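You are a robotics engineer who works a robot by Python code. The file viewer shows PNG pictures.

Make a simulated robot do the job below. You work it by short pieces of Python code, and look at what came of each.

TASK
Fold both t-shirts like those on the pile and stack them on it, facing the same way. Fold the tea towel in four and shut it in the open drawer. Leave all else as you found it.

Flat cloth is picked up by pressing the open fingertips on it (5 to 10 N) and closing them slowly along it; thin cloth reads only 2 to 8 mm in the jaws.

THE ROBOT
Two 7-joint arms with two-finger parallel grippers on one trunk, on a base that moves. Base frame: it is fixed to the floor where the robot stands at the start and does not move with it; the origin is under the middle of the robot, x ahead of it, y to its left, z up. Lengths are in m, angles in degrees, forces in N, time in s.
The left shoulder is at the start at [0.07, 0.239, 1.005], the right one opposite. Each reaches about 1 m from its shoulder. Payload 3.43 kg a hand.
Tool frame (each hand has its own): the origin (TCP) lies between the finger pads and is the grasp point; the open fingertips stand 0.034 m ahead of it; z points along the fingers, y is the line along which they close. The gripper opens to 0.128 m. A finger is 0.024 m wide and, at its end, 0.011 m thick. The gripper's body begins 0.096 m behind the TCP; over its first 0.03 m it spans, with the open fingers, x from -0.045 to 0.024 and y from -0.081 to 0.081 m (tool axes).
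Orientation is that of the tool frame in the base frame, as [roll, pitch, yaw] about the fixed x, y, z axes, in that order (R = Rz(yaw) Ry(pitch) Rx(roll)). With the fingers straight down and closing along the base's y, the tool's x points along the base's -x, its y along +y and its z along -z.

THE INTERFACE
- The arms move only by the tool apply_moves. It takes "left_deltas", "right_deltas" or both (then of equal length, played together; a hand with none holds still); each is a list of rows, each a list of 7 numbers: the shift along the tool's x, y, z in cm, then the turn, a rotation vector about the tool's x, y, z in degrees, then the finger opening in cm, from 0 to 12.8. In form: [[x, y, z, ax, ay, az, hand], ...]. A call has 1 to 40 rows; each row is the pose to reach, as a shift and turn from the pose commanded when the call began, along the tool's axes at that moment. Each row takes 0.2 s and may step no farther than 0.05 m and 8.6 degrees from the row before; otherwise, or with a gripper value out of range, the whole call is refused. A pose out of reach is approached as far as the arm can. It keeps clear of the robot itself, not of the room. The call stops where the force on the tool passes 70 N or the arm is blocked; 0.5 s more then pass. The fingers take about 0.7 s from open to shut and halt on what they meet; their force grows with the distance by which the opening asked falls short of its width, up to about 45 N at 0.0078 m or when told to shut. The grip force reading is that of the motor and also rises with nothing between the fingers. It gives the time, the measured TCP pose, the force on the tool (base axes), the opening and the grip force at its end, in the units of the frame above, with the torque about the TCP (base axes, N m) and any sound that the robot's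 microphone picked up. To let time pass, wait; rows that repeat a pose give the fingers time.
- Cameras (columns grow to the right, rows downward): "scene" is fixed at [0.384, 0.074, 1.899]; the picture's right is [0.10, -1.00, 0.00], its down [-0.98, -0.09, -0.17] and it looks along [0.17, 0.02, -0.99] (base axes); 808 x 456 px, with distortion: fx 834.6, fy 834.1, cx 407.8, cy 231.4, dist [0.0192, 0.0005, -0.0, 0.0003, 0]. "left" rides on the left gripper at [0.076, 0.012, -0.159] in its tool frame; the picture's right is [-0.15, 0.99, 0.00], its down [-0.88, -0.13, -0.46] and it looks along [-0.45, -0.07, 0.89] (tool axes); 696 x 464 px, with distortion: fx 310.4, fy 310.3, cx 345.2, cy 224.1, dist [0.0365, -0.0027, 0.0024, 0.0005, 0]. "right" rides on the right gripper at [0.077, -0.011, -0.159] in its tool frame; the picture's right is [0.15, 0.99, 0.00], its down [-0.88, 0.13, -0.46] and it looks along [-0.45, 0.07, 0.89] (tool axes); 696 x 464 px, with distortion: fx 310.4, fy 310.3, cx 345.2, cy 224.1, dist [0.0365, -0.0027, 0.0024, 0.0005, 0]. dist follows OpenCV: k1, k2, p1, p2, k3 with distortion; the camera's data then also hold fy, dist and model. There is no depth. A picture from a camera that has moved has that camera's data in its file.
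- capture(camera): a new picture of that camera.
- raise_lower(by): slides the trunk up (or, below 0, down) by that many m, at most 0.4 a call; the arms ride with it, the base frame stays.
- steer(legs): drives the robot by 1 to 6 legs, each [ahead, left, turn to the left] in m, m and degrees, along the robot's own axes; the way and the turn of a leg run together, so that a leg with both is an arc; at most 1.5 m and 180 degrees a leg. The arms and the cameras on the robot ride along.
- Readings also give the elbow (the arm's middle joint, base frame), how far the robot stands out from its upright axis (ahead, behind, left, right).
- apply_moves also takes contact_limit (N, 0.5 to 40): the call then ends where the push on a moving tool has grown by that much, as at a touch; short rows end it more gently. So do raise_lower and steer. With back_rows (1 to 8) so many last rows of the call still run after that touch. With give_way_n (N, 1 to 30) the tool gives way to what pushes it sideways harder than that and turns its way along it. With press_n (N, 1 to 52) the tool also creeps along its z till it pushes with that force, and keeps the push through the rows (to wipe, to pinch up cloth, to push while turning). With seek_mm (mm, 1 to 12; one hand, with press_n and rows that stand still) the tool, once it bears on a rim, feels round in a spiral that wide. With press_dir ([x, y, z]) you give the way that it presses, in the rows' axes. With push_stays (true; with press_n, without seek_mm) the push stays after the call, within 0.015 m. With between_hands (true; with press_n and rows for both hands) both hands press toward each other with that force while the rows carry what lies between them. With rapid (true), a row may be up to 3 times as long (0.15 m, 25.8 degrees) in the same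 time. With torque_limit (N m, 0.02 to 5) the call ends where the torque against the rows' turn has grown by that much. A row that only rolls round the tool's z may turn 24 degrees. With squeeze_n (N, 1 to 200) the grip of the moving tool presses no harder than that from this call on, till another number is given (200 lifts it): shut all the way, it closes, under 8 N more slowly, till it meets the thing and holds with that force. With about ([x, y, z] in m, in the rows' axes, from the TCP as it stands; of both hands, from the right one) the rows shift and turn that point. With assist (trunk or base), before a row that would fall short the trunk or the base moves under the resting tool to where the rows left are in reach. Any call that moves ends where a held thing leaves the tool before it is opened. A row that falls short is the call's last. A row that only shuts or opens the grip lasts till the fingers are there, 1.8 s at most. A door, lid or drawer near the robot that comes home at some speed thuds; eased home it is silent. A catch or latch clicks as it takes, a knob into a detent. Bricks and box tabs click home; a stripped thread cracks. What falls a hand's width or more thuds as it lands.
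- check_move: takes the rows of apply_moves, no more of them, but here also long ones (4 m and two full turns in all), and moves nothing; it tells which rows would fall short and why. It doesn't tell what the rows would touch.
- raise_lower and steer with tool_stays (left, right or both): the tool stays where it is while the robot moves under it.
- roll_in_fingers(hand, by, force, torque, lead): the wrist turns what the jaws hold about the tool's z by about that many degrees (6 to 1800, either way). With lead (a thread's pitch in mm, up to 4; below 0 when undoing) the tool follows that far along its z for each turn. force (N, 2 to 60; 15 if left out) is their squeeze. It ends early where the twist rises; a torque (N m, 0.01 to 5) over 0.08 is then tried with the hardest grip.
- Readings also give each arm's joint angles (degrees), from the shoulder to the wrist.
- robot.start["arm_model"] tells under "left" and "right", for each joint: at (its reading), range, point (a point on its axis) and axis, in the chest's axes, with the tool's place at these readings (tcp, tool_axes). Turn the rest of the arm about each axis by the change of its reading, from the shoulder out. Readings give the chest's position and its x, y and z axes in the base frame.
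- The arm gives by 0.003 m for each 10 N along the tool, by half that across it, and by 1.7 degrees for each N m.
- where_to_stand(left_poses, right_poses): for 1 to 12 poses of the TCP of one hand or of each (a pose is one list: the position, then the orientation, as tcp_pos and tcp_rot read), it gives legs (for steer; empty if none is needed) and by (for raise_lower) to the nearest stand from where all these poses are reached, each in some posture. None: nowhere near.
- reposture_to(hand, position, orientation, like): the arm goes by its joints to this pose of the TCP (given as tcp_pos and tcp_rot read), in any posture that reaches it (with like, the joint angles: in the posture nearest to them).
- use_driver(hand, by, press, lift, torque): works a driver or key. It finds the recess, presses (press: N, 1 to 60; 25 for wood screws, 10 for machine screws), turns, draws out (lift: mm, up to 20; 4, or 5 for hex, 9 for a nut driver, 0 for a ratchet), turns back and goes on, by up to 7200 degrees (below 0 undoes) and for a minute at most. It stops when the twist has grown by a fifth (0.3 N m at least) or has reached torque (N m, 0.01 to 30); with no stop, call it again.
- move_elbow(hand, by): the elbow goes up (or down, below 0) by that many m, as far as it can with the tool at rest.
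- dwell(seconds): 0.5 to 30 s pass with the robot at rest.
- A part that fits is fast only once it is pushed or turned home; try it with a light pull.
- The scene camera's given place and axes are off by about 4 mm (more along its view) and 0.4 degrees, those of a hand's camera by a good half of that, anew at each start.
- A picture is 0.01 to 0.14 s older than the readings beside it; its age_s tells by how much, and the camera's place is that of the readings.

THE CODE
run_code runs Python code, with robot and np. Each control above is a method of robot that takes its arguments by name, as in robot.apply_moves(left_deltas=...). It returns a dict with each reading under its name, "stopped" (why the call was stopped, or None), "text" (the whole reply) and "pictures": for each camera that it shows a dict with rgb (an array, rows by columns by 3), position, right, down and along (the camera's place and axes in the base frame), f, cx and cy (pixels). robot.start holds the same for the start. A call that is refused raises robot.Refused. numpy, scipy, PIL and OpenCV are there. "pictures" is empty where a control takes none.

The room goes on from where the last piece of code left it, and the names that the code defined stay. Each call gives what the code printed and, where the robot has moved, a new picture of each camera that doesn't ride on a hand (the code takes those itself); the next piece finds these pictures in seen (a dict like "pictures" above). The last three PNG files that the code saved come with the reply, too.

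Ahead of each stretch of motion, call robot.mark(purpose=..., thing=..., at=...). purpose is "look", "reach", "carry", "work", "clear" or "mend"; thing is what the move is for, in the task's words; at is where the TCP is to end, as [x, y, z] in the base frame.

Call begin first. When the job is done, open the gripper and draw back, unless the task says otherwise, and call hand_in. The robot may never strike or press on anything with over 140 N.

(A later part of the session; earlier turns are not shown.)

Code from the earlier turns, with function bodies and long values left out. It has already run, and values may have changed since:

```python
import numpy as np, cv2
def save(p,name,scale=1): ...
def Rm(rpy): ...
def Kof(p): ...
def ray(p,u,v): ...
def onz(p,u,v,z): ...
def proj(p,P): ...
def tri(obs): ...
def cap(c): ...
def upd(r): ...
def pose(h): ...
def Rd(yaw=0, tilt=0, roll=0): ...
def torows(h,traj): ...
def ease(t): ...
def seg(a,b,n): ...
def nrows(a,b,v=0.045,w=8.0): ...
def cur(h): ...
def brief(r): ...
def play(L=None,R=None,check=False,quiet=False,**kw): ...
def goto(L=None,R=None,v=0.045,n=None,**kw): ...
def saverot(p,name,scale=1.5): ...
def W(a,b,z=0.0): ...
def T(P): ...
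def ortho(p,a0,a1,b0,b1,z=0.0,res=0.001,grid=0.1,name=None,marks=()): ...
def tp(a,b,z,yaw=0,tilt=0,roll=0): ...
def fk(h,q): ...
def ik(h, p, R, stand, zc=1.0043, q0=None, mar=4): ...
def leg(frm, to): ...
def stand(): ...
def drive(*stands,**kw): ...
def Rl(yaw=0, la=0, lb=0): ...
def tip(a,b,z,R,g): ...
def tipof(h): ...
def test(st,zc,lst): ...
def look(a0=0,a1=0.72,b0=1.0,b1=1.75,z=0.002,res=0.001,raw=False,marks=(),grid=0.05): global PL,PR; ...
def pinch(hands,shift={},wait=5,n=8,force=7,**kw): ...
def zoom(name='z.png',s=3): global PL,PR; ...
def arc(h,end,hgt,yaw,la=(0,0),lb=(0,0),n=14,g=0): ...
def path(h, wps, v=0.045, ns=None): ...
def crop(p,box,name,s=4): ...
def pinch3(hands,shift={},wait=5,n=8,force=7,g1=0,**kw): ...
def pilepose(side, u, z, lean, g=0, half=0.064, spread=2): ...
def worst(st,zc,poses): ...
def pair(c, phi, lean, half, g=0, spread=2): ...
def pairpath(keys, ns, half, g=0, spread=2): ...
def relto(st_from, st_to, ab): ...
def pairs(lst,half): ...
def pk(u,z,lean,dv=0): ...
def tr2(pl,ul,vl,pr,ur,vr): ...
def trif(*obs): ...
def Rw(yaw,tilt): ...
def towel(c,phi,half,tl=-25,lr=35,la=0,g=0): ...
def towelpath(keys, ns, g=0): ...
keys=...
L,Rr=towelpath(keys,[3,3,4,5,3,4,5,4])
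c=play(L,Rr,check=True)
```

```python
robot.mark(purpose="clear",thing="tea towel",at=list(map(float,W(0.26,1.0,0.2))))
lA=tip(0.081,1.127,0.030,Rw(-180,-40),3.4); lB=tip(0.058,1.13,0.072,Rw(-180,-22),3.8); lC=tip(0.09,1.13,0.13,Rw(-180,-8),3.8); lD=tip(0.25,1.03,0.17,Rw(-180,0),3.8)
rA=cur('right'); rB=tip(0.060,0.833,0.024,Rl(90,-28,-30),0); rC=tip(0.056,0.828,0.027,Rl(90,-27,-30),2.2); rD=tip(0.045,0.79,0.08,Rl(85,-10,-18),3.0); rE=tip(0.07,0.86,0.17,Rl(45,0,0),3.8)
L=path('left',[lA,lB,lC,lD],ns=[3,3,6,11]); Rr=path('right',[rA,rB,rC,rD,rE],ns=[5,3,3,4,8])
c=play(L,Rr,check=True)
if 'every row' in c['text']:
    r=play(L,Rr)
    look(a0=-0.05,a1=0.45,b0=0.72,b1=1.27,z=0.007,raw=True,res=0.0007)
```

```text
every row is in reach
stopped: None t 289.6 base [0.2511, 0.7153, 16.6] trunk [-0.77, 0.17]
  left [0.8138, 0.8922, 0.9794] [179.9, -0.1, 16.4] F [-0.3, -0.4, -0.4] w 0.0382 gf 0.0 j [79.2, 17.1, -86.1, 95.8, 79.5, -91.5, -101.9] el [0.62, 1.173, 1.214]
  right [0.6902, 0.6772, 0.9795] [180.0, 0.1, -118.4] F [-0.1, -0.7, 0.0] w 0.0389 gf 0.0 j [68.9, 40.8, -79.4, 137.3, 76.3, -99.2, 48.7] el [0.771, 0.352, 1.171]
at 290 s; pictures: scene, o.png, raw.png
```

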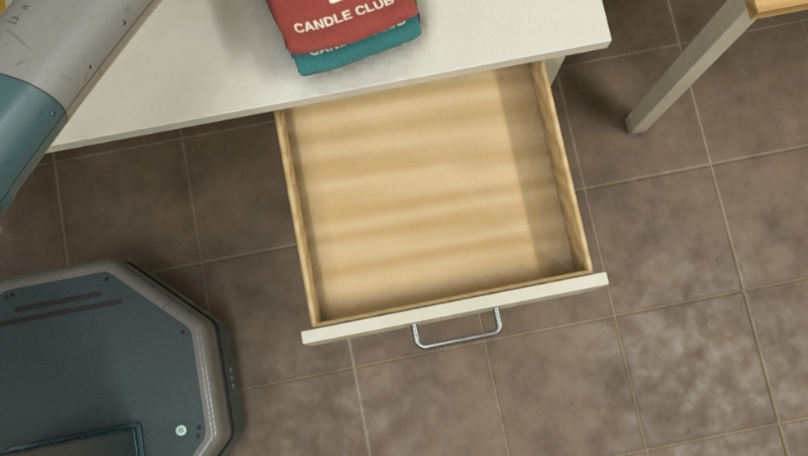

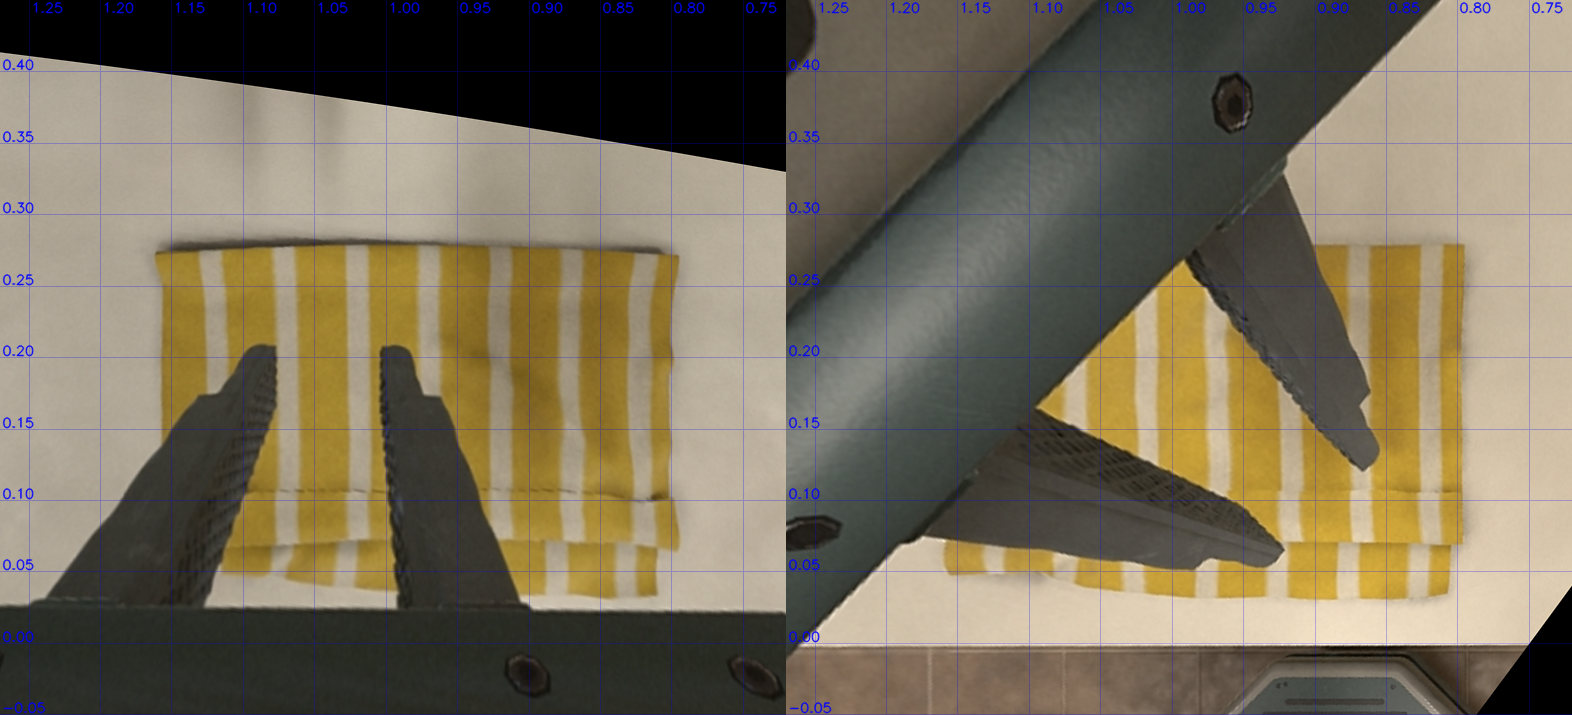

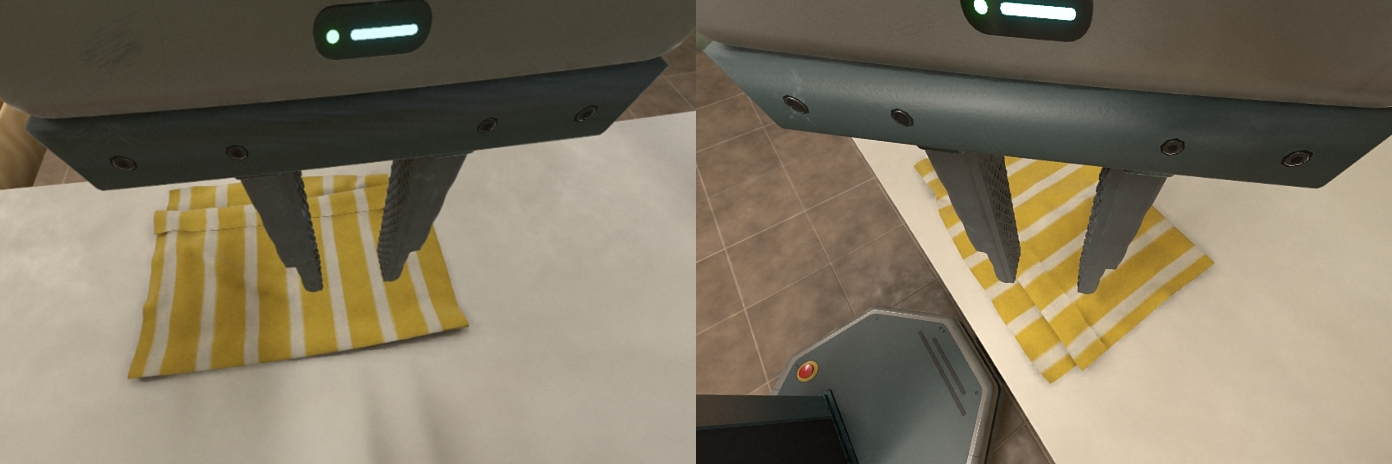

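```python
robot.mark(purpose="mend",thing="tea towel, turned-back edge",at=list(map(float,W(0.02,1.07,0.046))))
def st_(h,a,z,g=9.5):
    return tip(a,1.073 if h=='left' else 0.884,z,Rw(-180 if h=='left' else 0,0),g)
L=path('left',[st_('left',0.14,0.04),st_('left',0.135,0.012),st_('left',0.02,0.012),st_('left',0.02,0.04),tip(0.24,1.0,0.13,Rw(-180,0),3.8)],ns=[7,2,9,1,7])
Rr=path('right',[st_('right',0.14,0.04),st_('right',0.135,0.012),st_('right',0.02,0.012),st_('right',0.02,0.04),tip(0.045,0.90,0.13,Rw(0,0),3.8)],ns=[7,2,9,1,7])
c=play(L,Rr,check=True)
if 'every row' in c['text']:
    r=play(L,Rr)
    look(a0=-0.05,a1=0.45,b0=0.72,b1=1.27,z=0.007,raw=True,res=0.0007)
```

```text
every row is in reach
stopped: None t 295.3 base [0.2511, 0.7153, 16.6] trunk [-0.77, 0.17]
  left [0.8126, 0.86, 0.939] [-179.7, 0.4, 16.7] F [-0.6, 0.1, -0.3] w 0.0382 gf 0.0 j [75.9, 13.1, -87.7, 92.7, 76.4, -90.0, -100.3] el [0.629, 1.144, 1.187]
  right [0.6543, 0.7084, 0.9387] [-180.0, 0.1, -163.5] F [-0.2, 0.0, -0.4] w 0.0382 gf 0.0 j [63.1, 34.2, -82.2, 137.5, 68.8, -100.9, 99.6] el [0.769, 0.396, 1.125]
at 295 s; pictures: scene, o.png, raw.png
```

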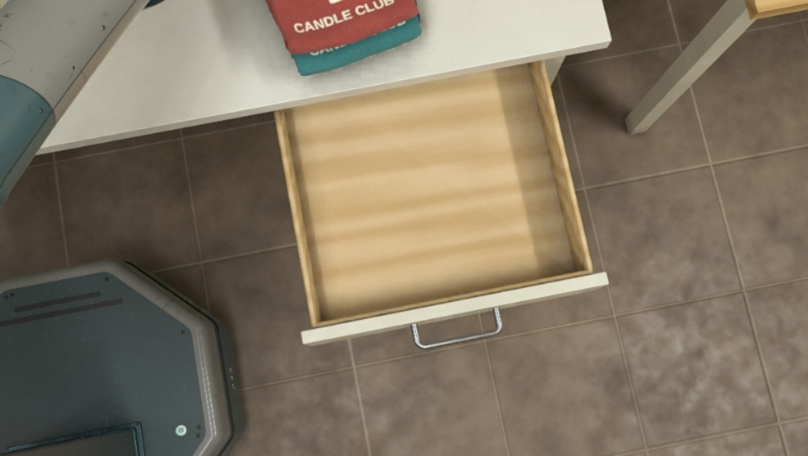

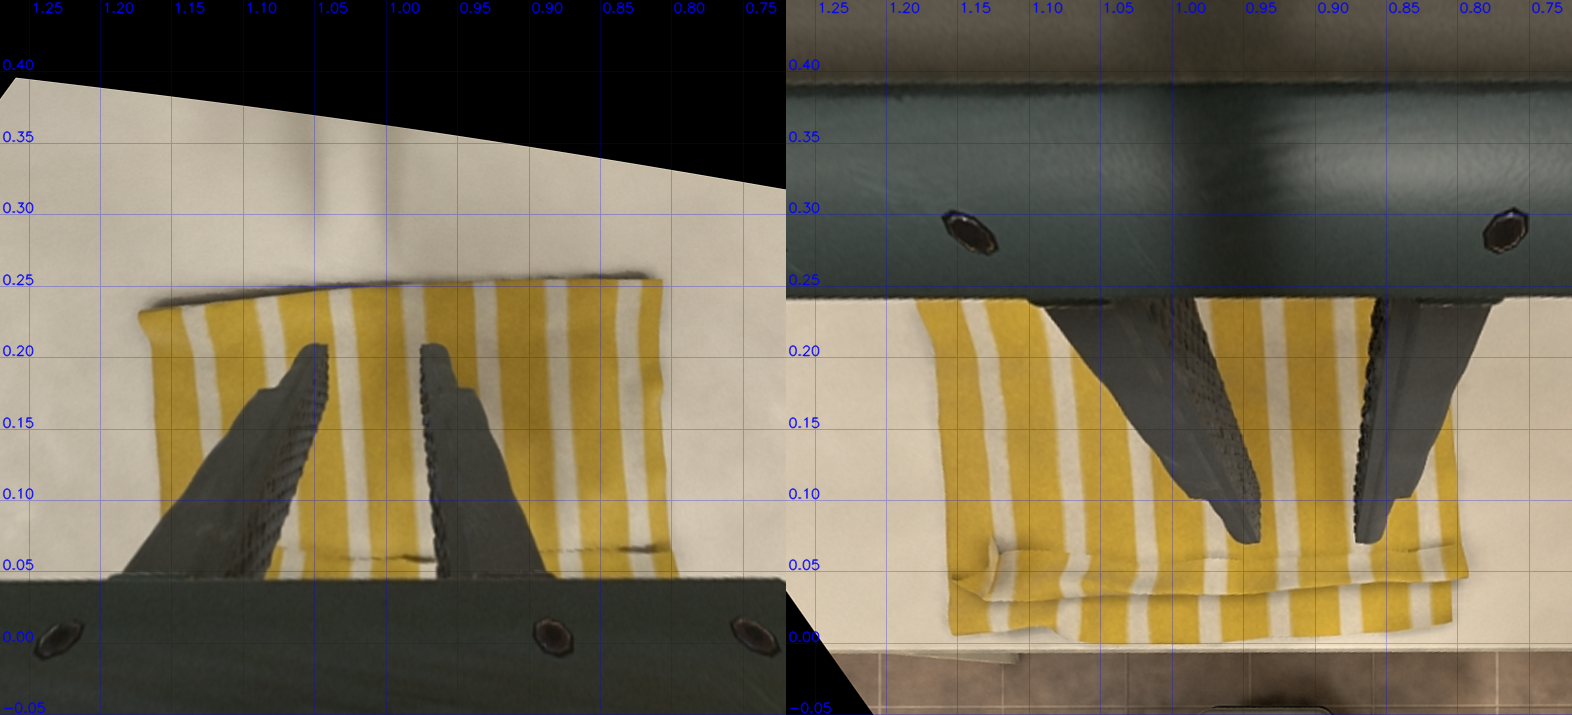

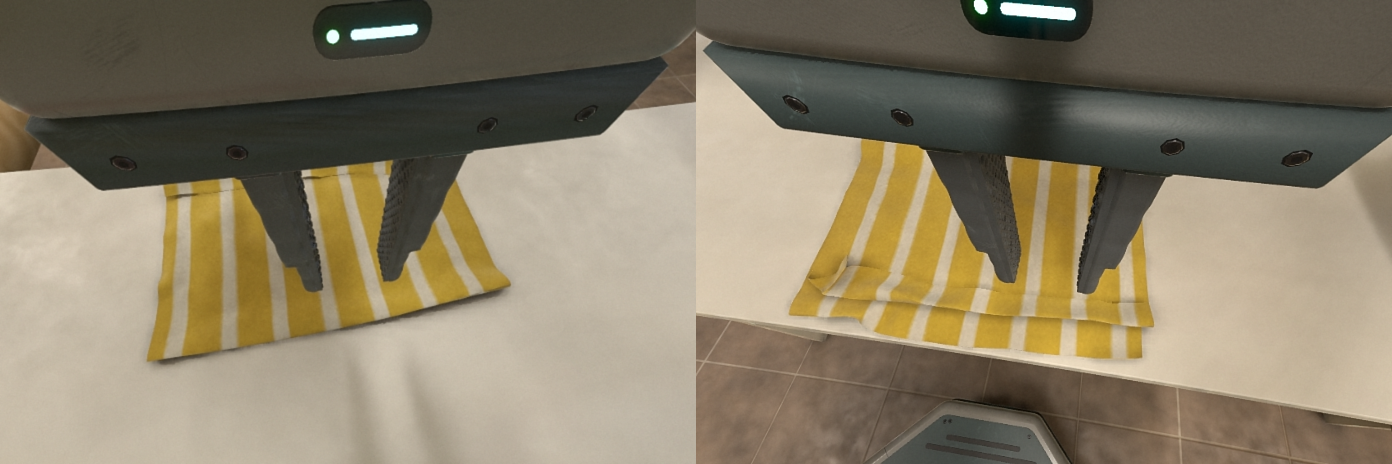

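```python
robot.mark(purpose="mend",thing="tea towel, turned-back edge",at=list(map(float,W(0.0,0.98,0.046))))
Lt=tip(0.215,0.99,0.013,Rw(-177,0),12.8); Rt=tip(0.083,0.985,0.03,Rw(2,0),12.8)
Rs=[tip(0.082,0.985,0.0115,Rw(2,0),12.8),tip(-0.012,0.982,0.0112,Rw(2,0),12.8),tip(-0.012,0.982,0.06,Rw(2,0),12.8)]
c=play([Lt]*4,[Rt]+Rs,check=True)
if 'every row' in c['text']:
    r=goto(Lt,Rt,n=6,quiet=True)
    r=play([cur('left')]*4,None,press_n=5,push_stays=True)
    print(tipof('left'))
    r=play(None,path('right',Rs,ns=[2,10,2]))
    look(a0=-0.08,a1=0.35,b0=0.75,b1=1.22,z=0.007,raw=True,res=0.0006)
```

```text
every row is in reach
stopped: None t 298.1 base [0.2511, 0.7153, 16.6] trunk [-0.77, 0.17]
  left [0.7937, 0.8432, 0.8161] [179.9, -0.4, 19.7] F [-0.4, 0.2, 4.3] w 0.1281 gf 0.1 j [65.9, 11.1, -92.9, 88.2, 65.8, -81.9, -97.4] el [0.61, 1.124, 1.114]
  right [0.6669, 0.8013, 0.8388] [-179.8, -0.3, -161.5] F [-0.3, -0.7, -0.1] w 0.1281 gf 0.1 j [56.9, 22.3, -88.0, 117.9, 58.0, -94.8, 91.7] el [0.754, 0.476, 1.067]
[0.2168 0.9895 0.0071]
stopped: None t 301.5 base [0.2511, 0.7153, 16.6] trunk [-0.77, 0.17]
  left [0.7938, 0.8431, 0.8161] [179.9, -0.3, 19.7] F [-0.5, 0.7, 4.3] w 0.1281 gf 0.0 j [65.9, 11.0, -92.9, 88.0, 65.8, -81.9, -97.5] el [0.611, 1.123, 1.114]
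  right [0.5763, 0.7707, 0.8685] [179.8, 0.3, -161.5] F [-1.2, -0.1, -0.7] w 0.1281 gf 0.2 j [57.1, 20.9, -93.5, 133.8, 56.4, -100.1, 108.8] el [0.753, 0.486, 1.0649]
at 301 s; pictures: scene, o.png, raw.png
```

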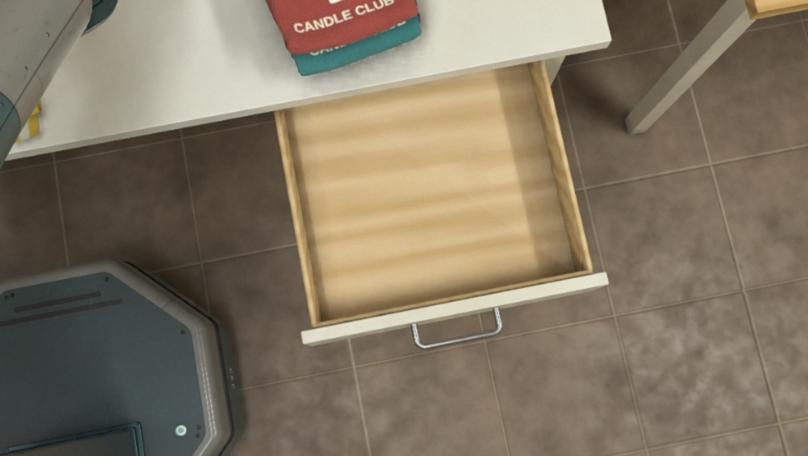

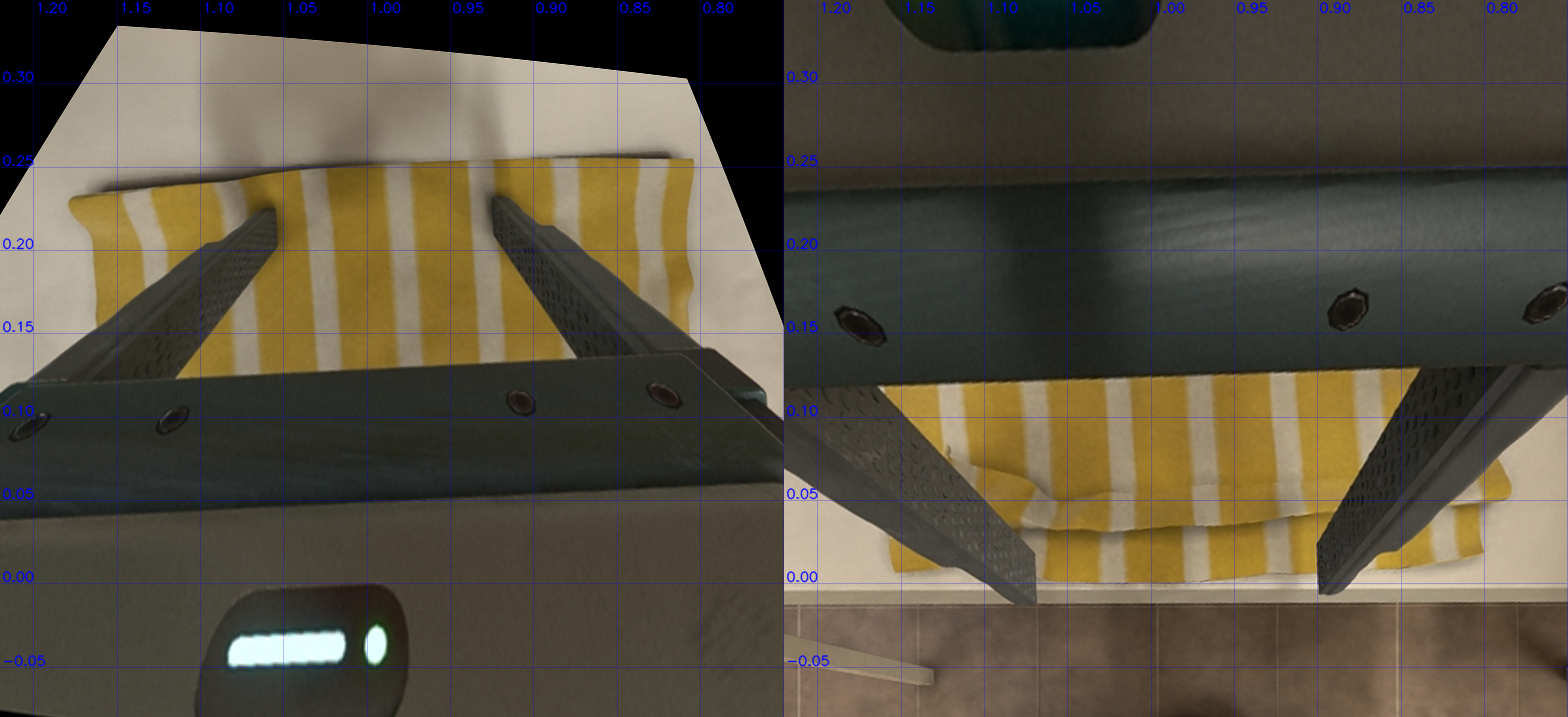

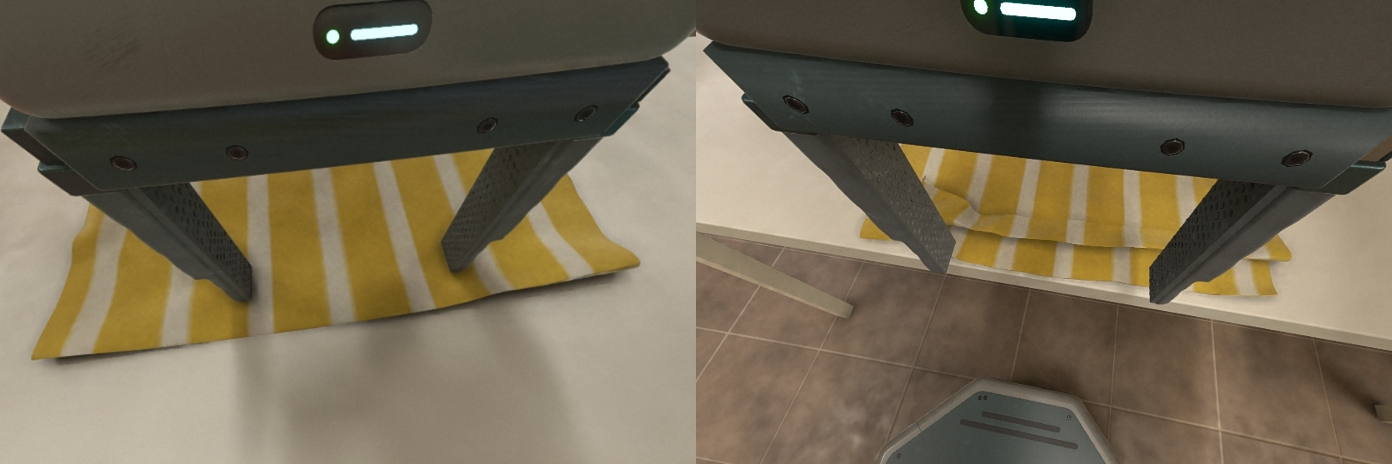

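```python
robot.mark(purpose="mend",thing="tea towel, turned-back edge",at=list(map(float,W(0.225,1.14,0.045))))
lH=tip(0.226,1.138,0.06,Rl(-87,6),3.6); rH=tip(0.244,0.84,0.06,Rl(92,6),3.6)
L=path('left',[tip(0.216,0.995,0.05,Rw(-175,0),11),tip(0.225,1.11,0.08,Rl(-140,2),6),lH],ns=[2,5,7])
Rr=path('right',[tip(0.0,0.95,0.07,Rw(5,0),11),tip(0.09,0.86,0.085,Rl(40,2),6),rH],ns=[2,5,7])
c=play(L,Rr,check=True)
if 'every row' in c['text']:
    r=play(L,Rr)
    look(a0=-0.05,a1=0.35,b0=0.75,b1=1.22,z=0.010,raw=True,res=0.0006,grid=0.02)
```

```text
every row is in reach
stopped: None t 304.8 base [0.2511, 0.7153, 16.6] trunk [-0.77, 0.17]
  left [0.7633, 0.9896, 0.8664] [-174.1, -0.1, 109.3] F [-0.2, -0.4, 0.3] w 0.0359 gf 0.0 j [62.9, 28.3, -79.0, 96.6, 71.5, -92.3, -21.2] el [0.54, 1.233, 1.116]
  right [0.8665, 0.7091, 0.8687] [173.6, 0.2, -71.6] F [-1.4, -0.7, -0.1] w 0.0359 gf 0.1 j [74.6, 34.3, -95.3, 94.4, 81.5, -80.3, -30.8] el [0.792, 0.401, 1.188]
at 305 s; pictures: scene, o.png, raw.png
```

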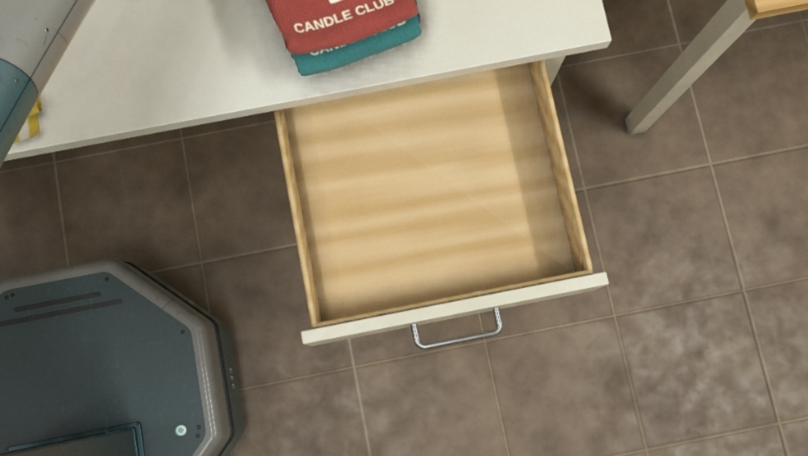

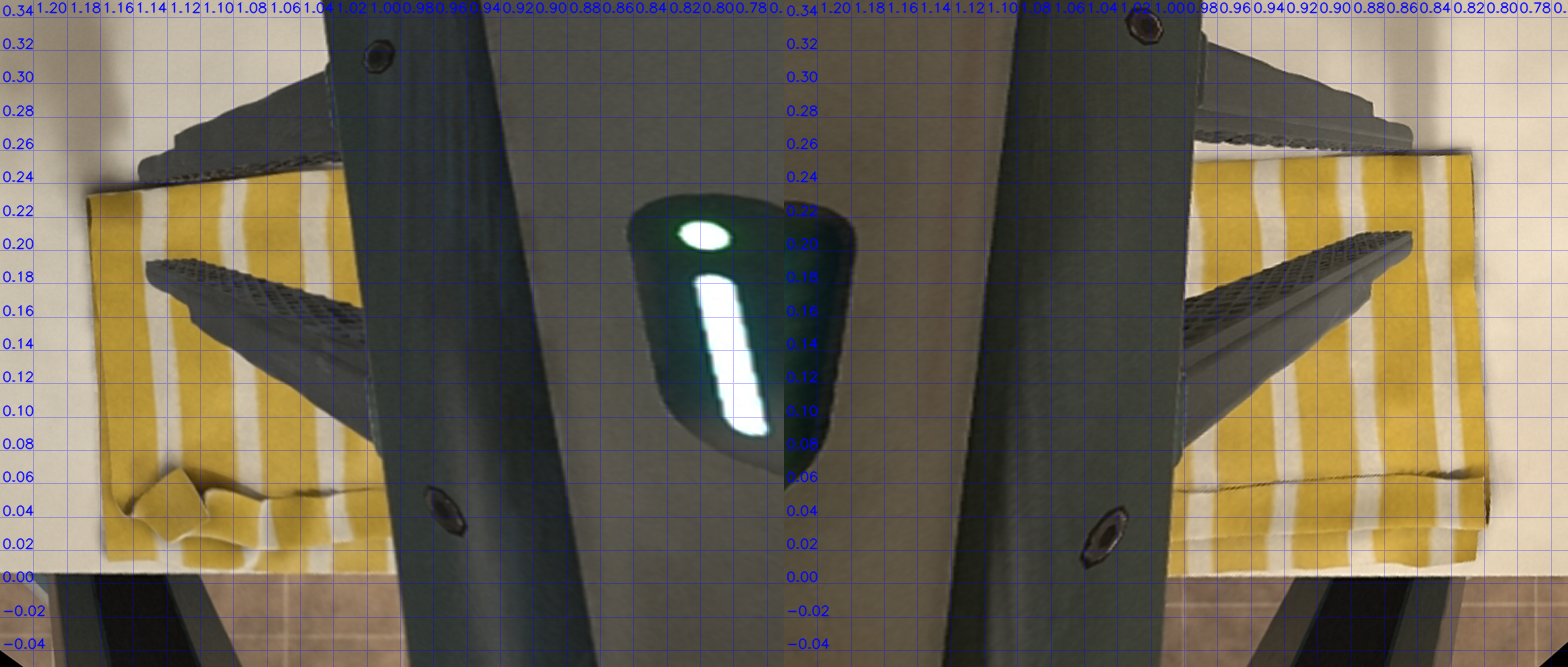

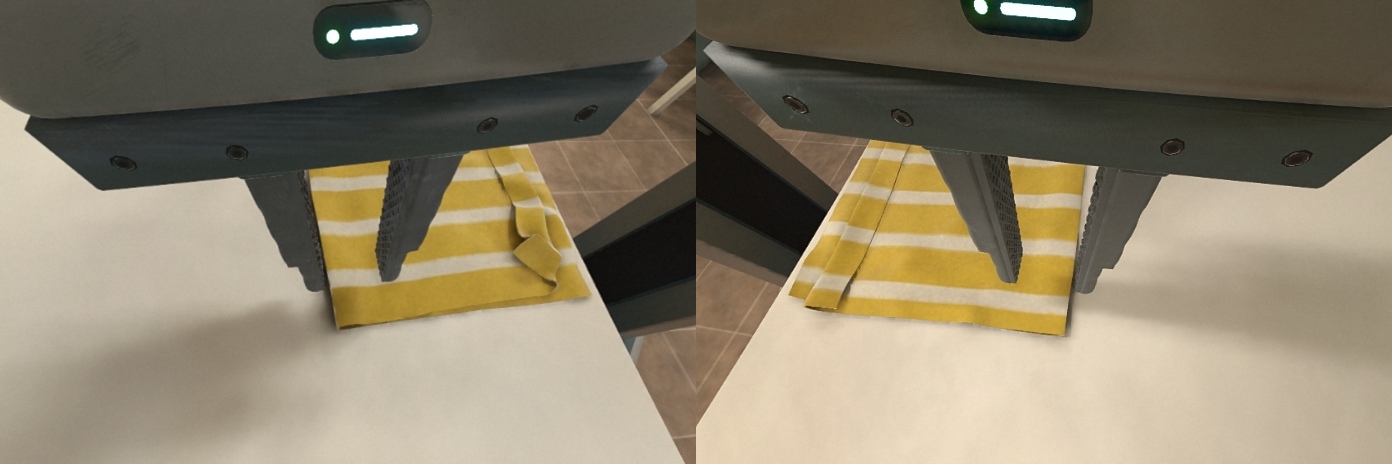

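```python
r=goto(tip(0.224,1.138,0.011,Rl(-87,6),3.6),tip(0.245,0.84,0.011,Rl(92,6),3.6),n=3,quiet=True)
r=pinch3(['left','right'],{'left':(-0.010,0,-0.001),'right':(-0.010,0,-0.001)},wait=3,n=8,force=6)
zoom()
tl,tr_=tipof('left'),tipof('right'); c0=(tl+tr_)/2; d=tl-tr_; phi0=np.degrees(np.arctan2(d[1],d[0]))-90; half=np.linalg.norm(d[:2])/2; print(c0,phi0,half)
keys=[[*c0,phi0,-6],[c0[0]+0.01,c0[1],0.08,phi0,-3],[0.33,0.99,0.22,2,5],[0.49,0.99,0.29,0,14]]
L,Rr=pairpath(keys,[3,6,7],half+0.002,spread=0)
c=play(L,Rr,check=True)
if 'every row' in c['text'] and min(r['left_gripper_width'],r['right_gripper_width'])>0.0012:
    r=play(L,Rr)
    look(a0=0.2,a1=0.7,b0=0.7,b1=1.3,z=0.010,raw=True,res=0.001)
```

```text
stopped: None t 309.2 base [0.2511, 0.7153, 16.6] trunk [-0.77, 0.17]
  left [0.7524, 0.9855, 0.8156] [-174.1, -0.2, 109.5] F [0.9, -0.2, 5.1] w 0.004 gf 7.7 j [58.7, 27.7, -80.8, 94.3, 67.4, -88.5, -21.9] el [0.529, 1.225, 1.09]
  right [0.8584, 0.7066, 0.8156] [174.2, 0.1, -71.3] F [0.5, 0.4, 5.9] w 0.0053 gf 10.7 j [70.5, 33.3, -97.4, 91.9, 77.4, -75.7, -31.3] el [0.785, 0.406, 1.161]
left tip [0.214  1.1376 0.0068]
right tip [0.2362 0.8401 0.0068]
[0.2251 0.9888 0.0068] 4.271528898643112 0.1491883259764584
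every row is in reach
stopped: None t 313.7 base [0.2511, 0.7153, 16.6] trunk [-0.77, 0.17]
  left [1.0056, 1.0647, 1.0947] [166.3, -0.2, 106.5] F [0.7, -0.6, -0.8] w 0.0021 gf 45.2 j [85.3, 14.9, -72.0, 59.2, 67.8, -91.5, -48.9] el [0.633, 1.162, 1.266]
  right [1.0897, 0.7737, 1.0945] [-165.9, -0.1, -73.4] F [-1.3, 0.8, 0.2] w 0.0021 gf 44.4 j [91.8, 22.6, -87.2, 63.0, 80.5, -83.0, -49.5] el [0.817, 0.492, 1.305]
at 314 s; pictures: scene, z.png, o.png, raw.png
```

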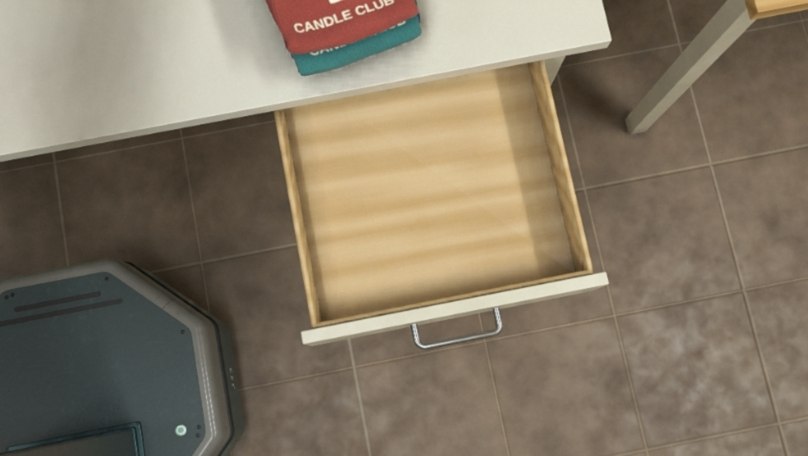

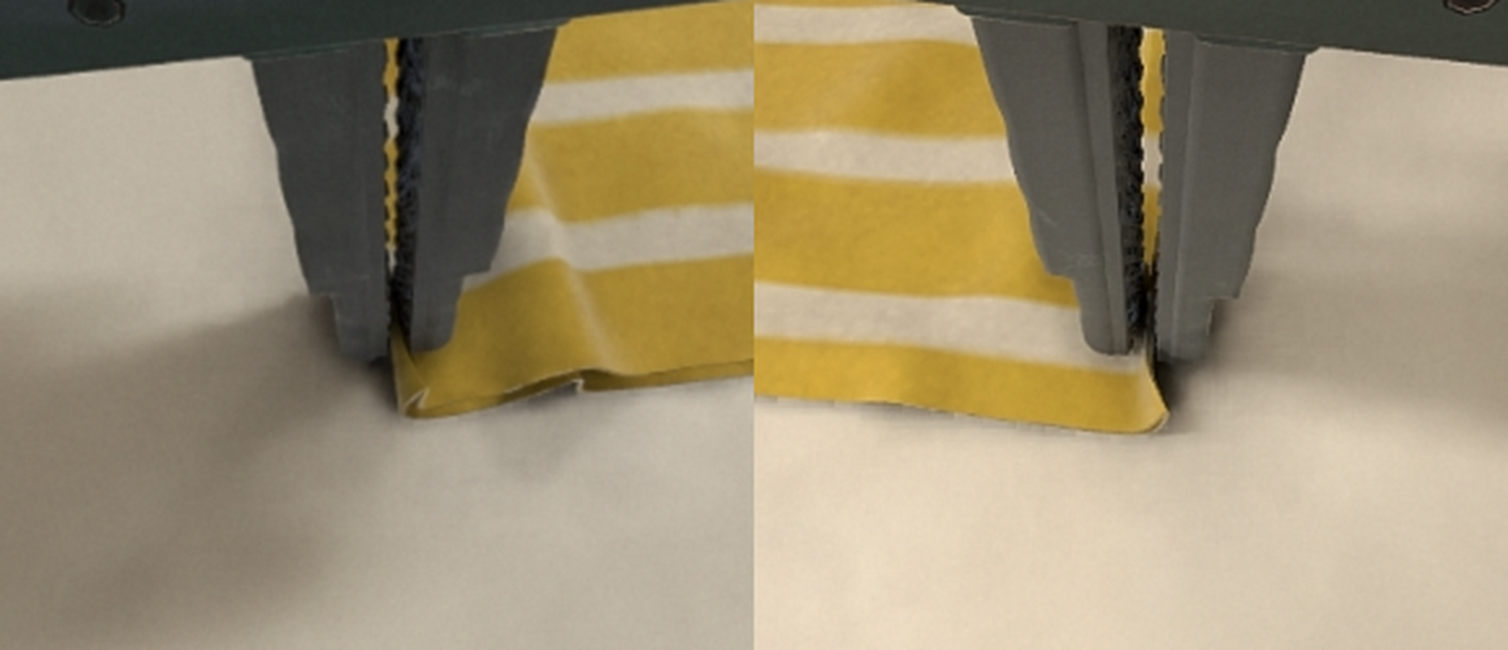

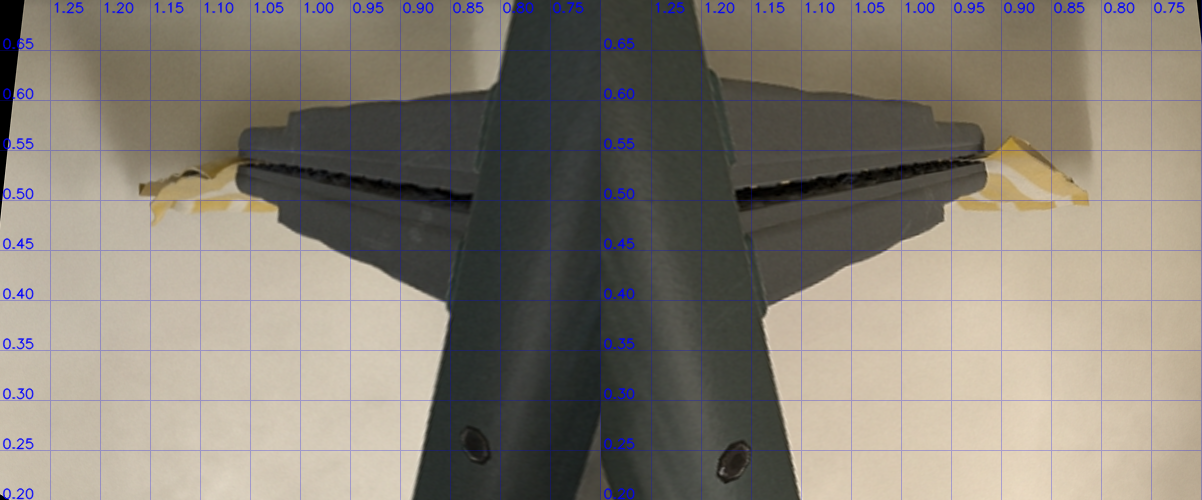

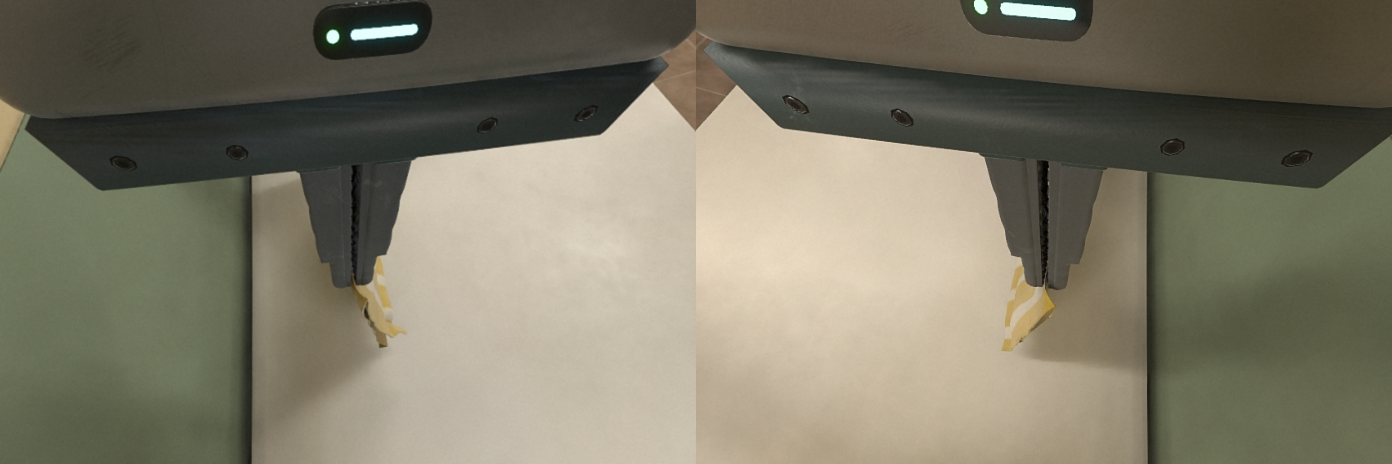

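```python
crop(PL,(330,240,430,360),'c1.png',8); crop(PR,(280,240,380,360),'c2.png',8)
```

```text
at 314 s; pictures: c1.png, c2.png
```

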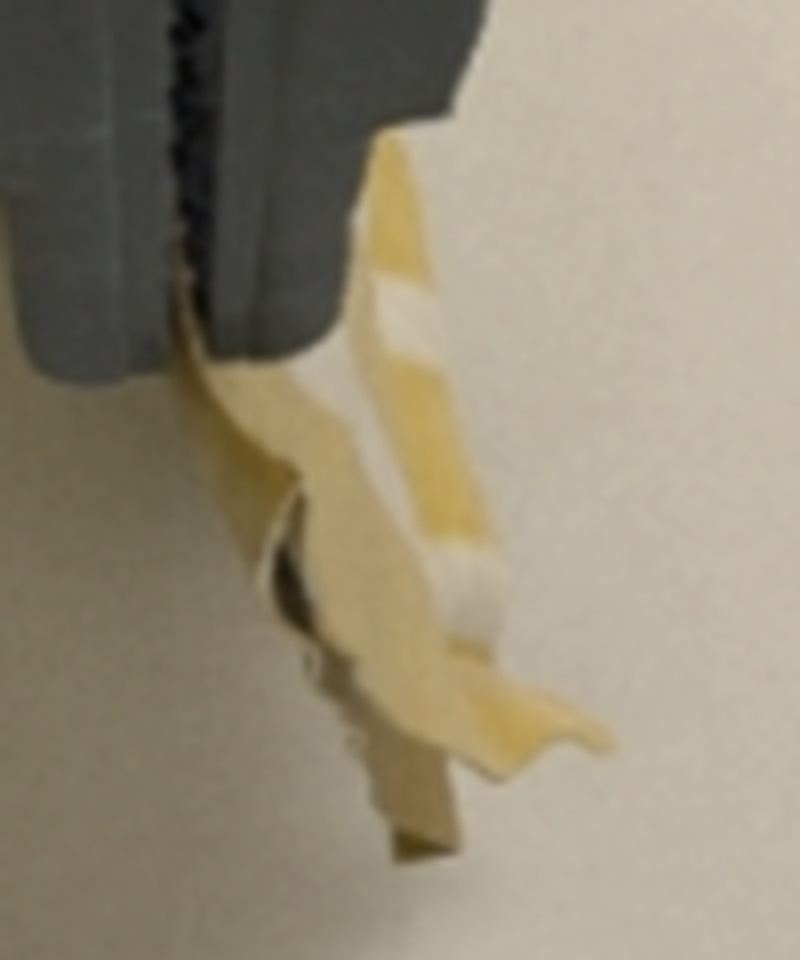

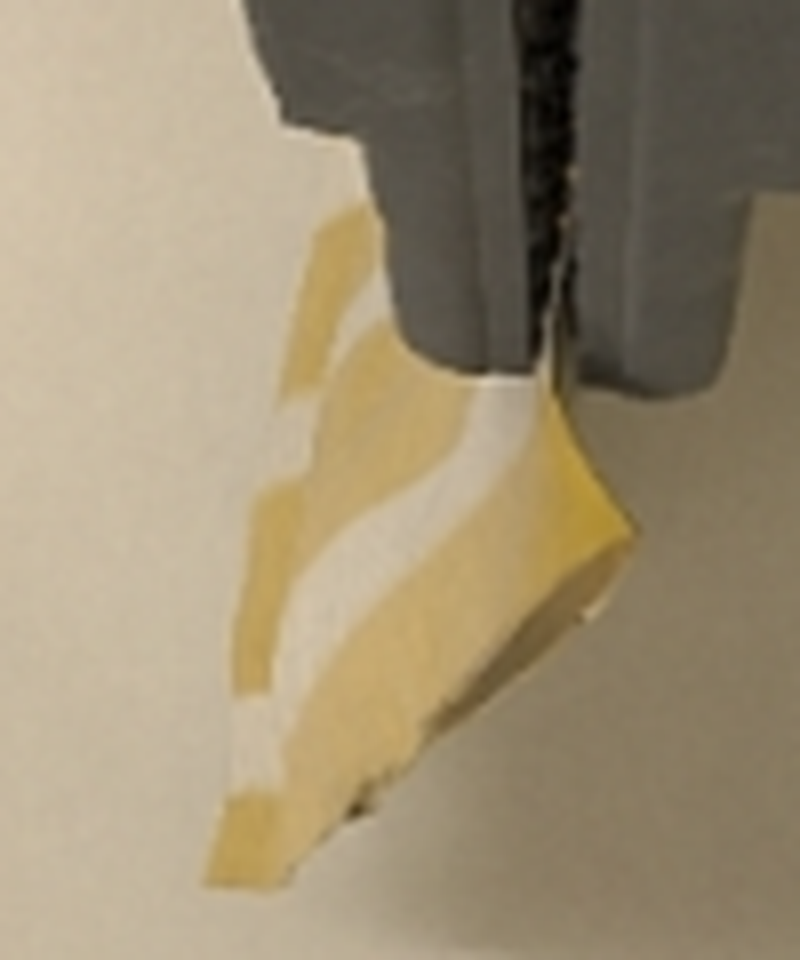

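```python
keys=[keys[-1],[0.48,0.99,0.24,0,14],[0.41,0.99,0.215,0,12],[0.31,0.99,0.175,0,12],[0.195,0.99,0.10,0,20],[0.125,0.99,0.02,0,28]]
L,Rr=pairpath(keys,[2,3,4,6,5],half+0.002,spread=0)
c=play(L,Rr,check=True)
if 'every row' in c['text']:
    r=play(L,Rr)
    look(a0=0.0,a1=0.45,b0=0.75,b1=1.25,z=0.008,raw=True,res=0.00065)
```

```text
every row is in reach
stopped: None t 322.0 base [0.2511, 0.7153, 16.6] trunk [-0.77, 0.17]
  left [0.6488, 0.9564, 0.8244] [152.0, 0.0, 106.7] F [1.9, 0.9, -0.4] w 0.0021 gf 45.3 j [49.2, 34.6, -93.9, 130.8, 18.8, -94.9, 5.3] el [0.459, 1.252, 1.046]
  right [0.7324, 0.6683, 0.8251] [-152.2, 0.2, -73.5] F [-1.2, -0.5, 0.4] w 0.0021 gf 45.2 j [59.3, 43.4, -106.4, 133.7, 19.4, -84.9, 10.9] el [0.734, 0.325, 1.112]
at 322 s; pictures: scene, o.png, raw.png
```

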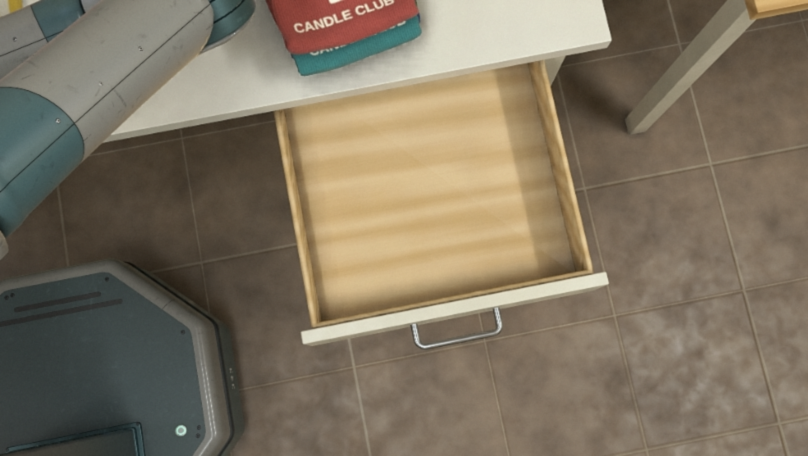

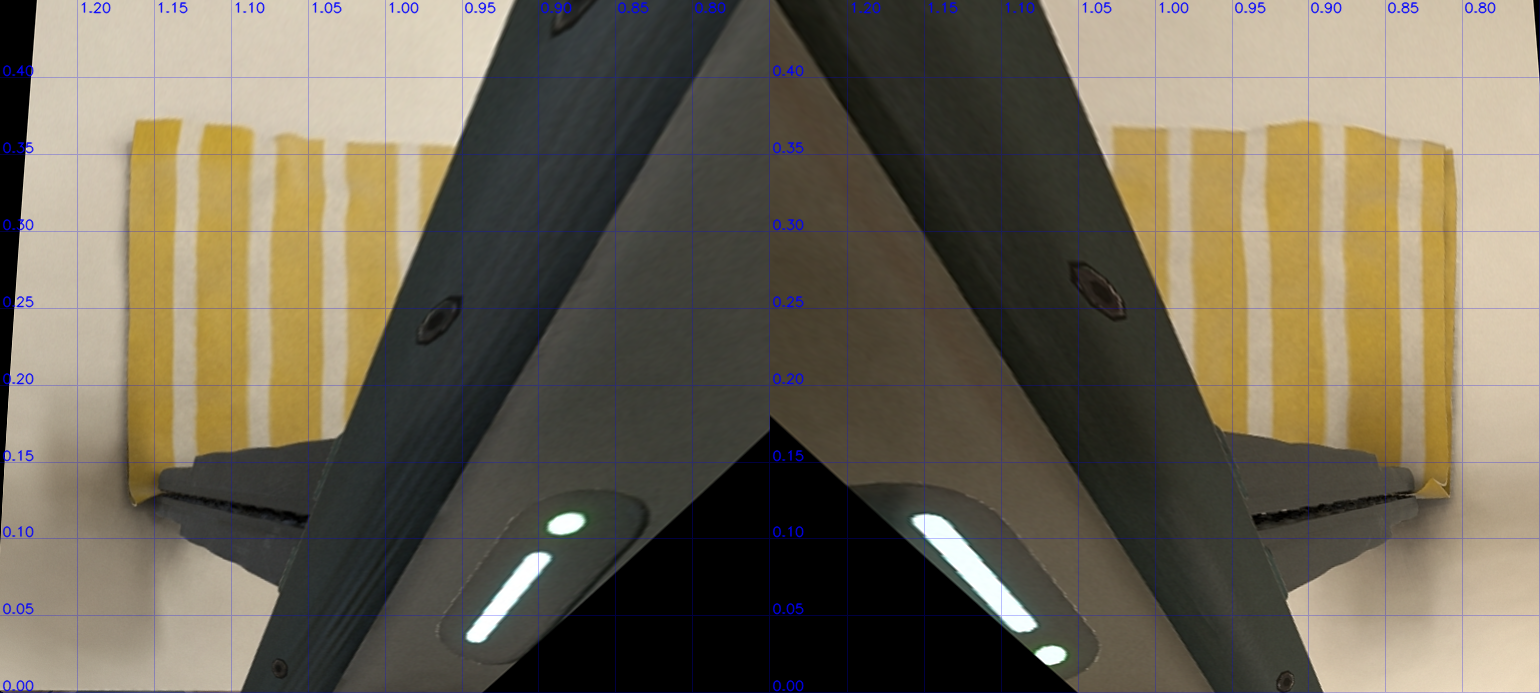

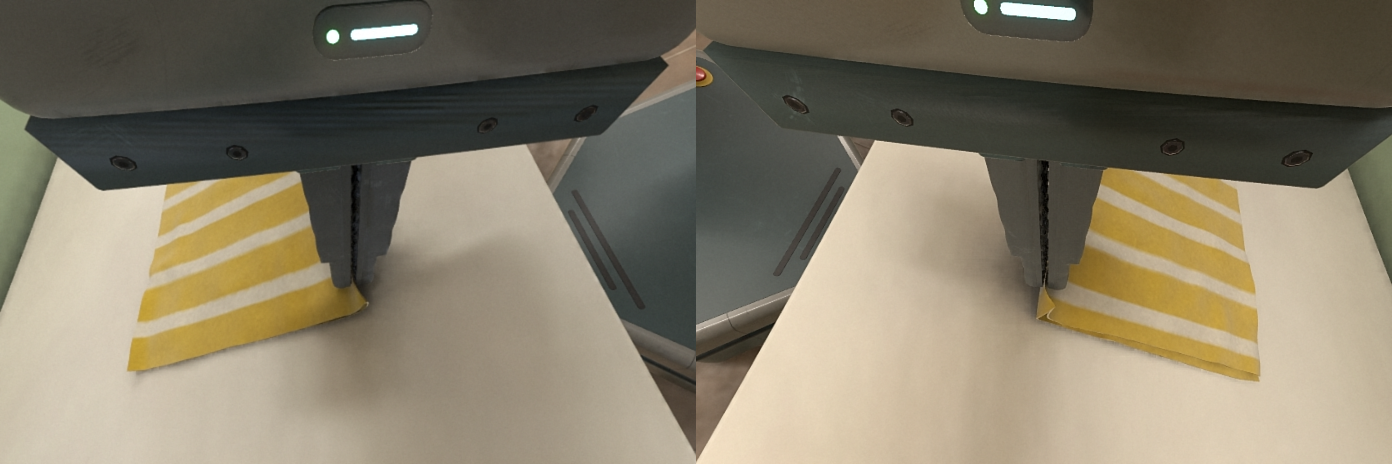

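```python
robot.mark(purpose="clear",thing="tea towel",at=list(map(float,W(0.33,1.0,0.17))))
wl,wr=[],[]
for k,g in [([0.120,0.99,0.019,0,24],1.8),([0.078,0.99,0.019,0,6],2.0),([0.07,0.99,0.07,0,0],3.0)]:
    l,r_=pair(k[:3],k[3],k[4],half+0.002,g,0); wl.append(l); wr.append(r_)
L=path('left',wl+[tip(0.32,1.01,0.14,Rw(-180,-4),4.0)],ns=[3,4,2,11]); Rr=path('right',wr+[tip(0.13,0.96,0.14,Rw(0,0),4.0)],ns=[3,4,2,11])
c=play(L,Rr,check=True)
if 'every row' in c['text']:
    r=play(L,Rr)
    look(a0=0.0,a1=0.45,b0=0.75,b1=1.25,z=0.008,raw=True,res=0.00065)
```

```text
every row is in reach
stopped: None t 326.6 base [0.2511, 0.7153, 16.6] trunk [-0.77, 0.17]
  left [0.8842, 0.8914, 0.9494] [179.9, -3.9, 16.4] F [-0.2, 0.4, -0.5] w 0.0399 gf 0.2 j [78.2, 11.7, -87.5, 81.5, 74.7, -86.9, -110.3] el [0.636, 1.136, 1.204]
  right [0.7189, 0.7897, 0.9492] [-179.8, -0.1, -163.2] F [-1.0, -0.6, -0.2] w 0.0389 gf 0.1 j [70.0, 25.7, -83.5, 120.4, 73.1, -97.1, 92.3] el [0.794, 0.462, 1.156]
at 327 s; pictures: scene, o.png, raw.png
```

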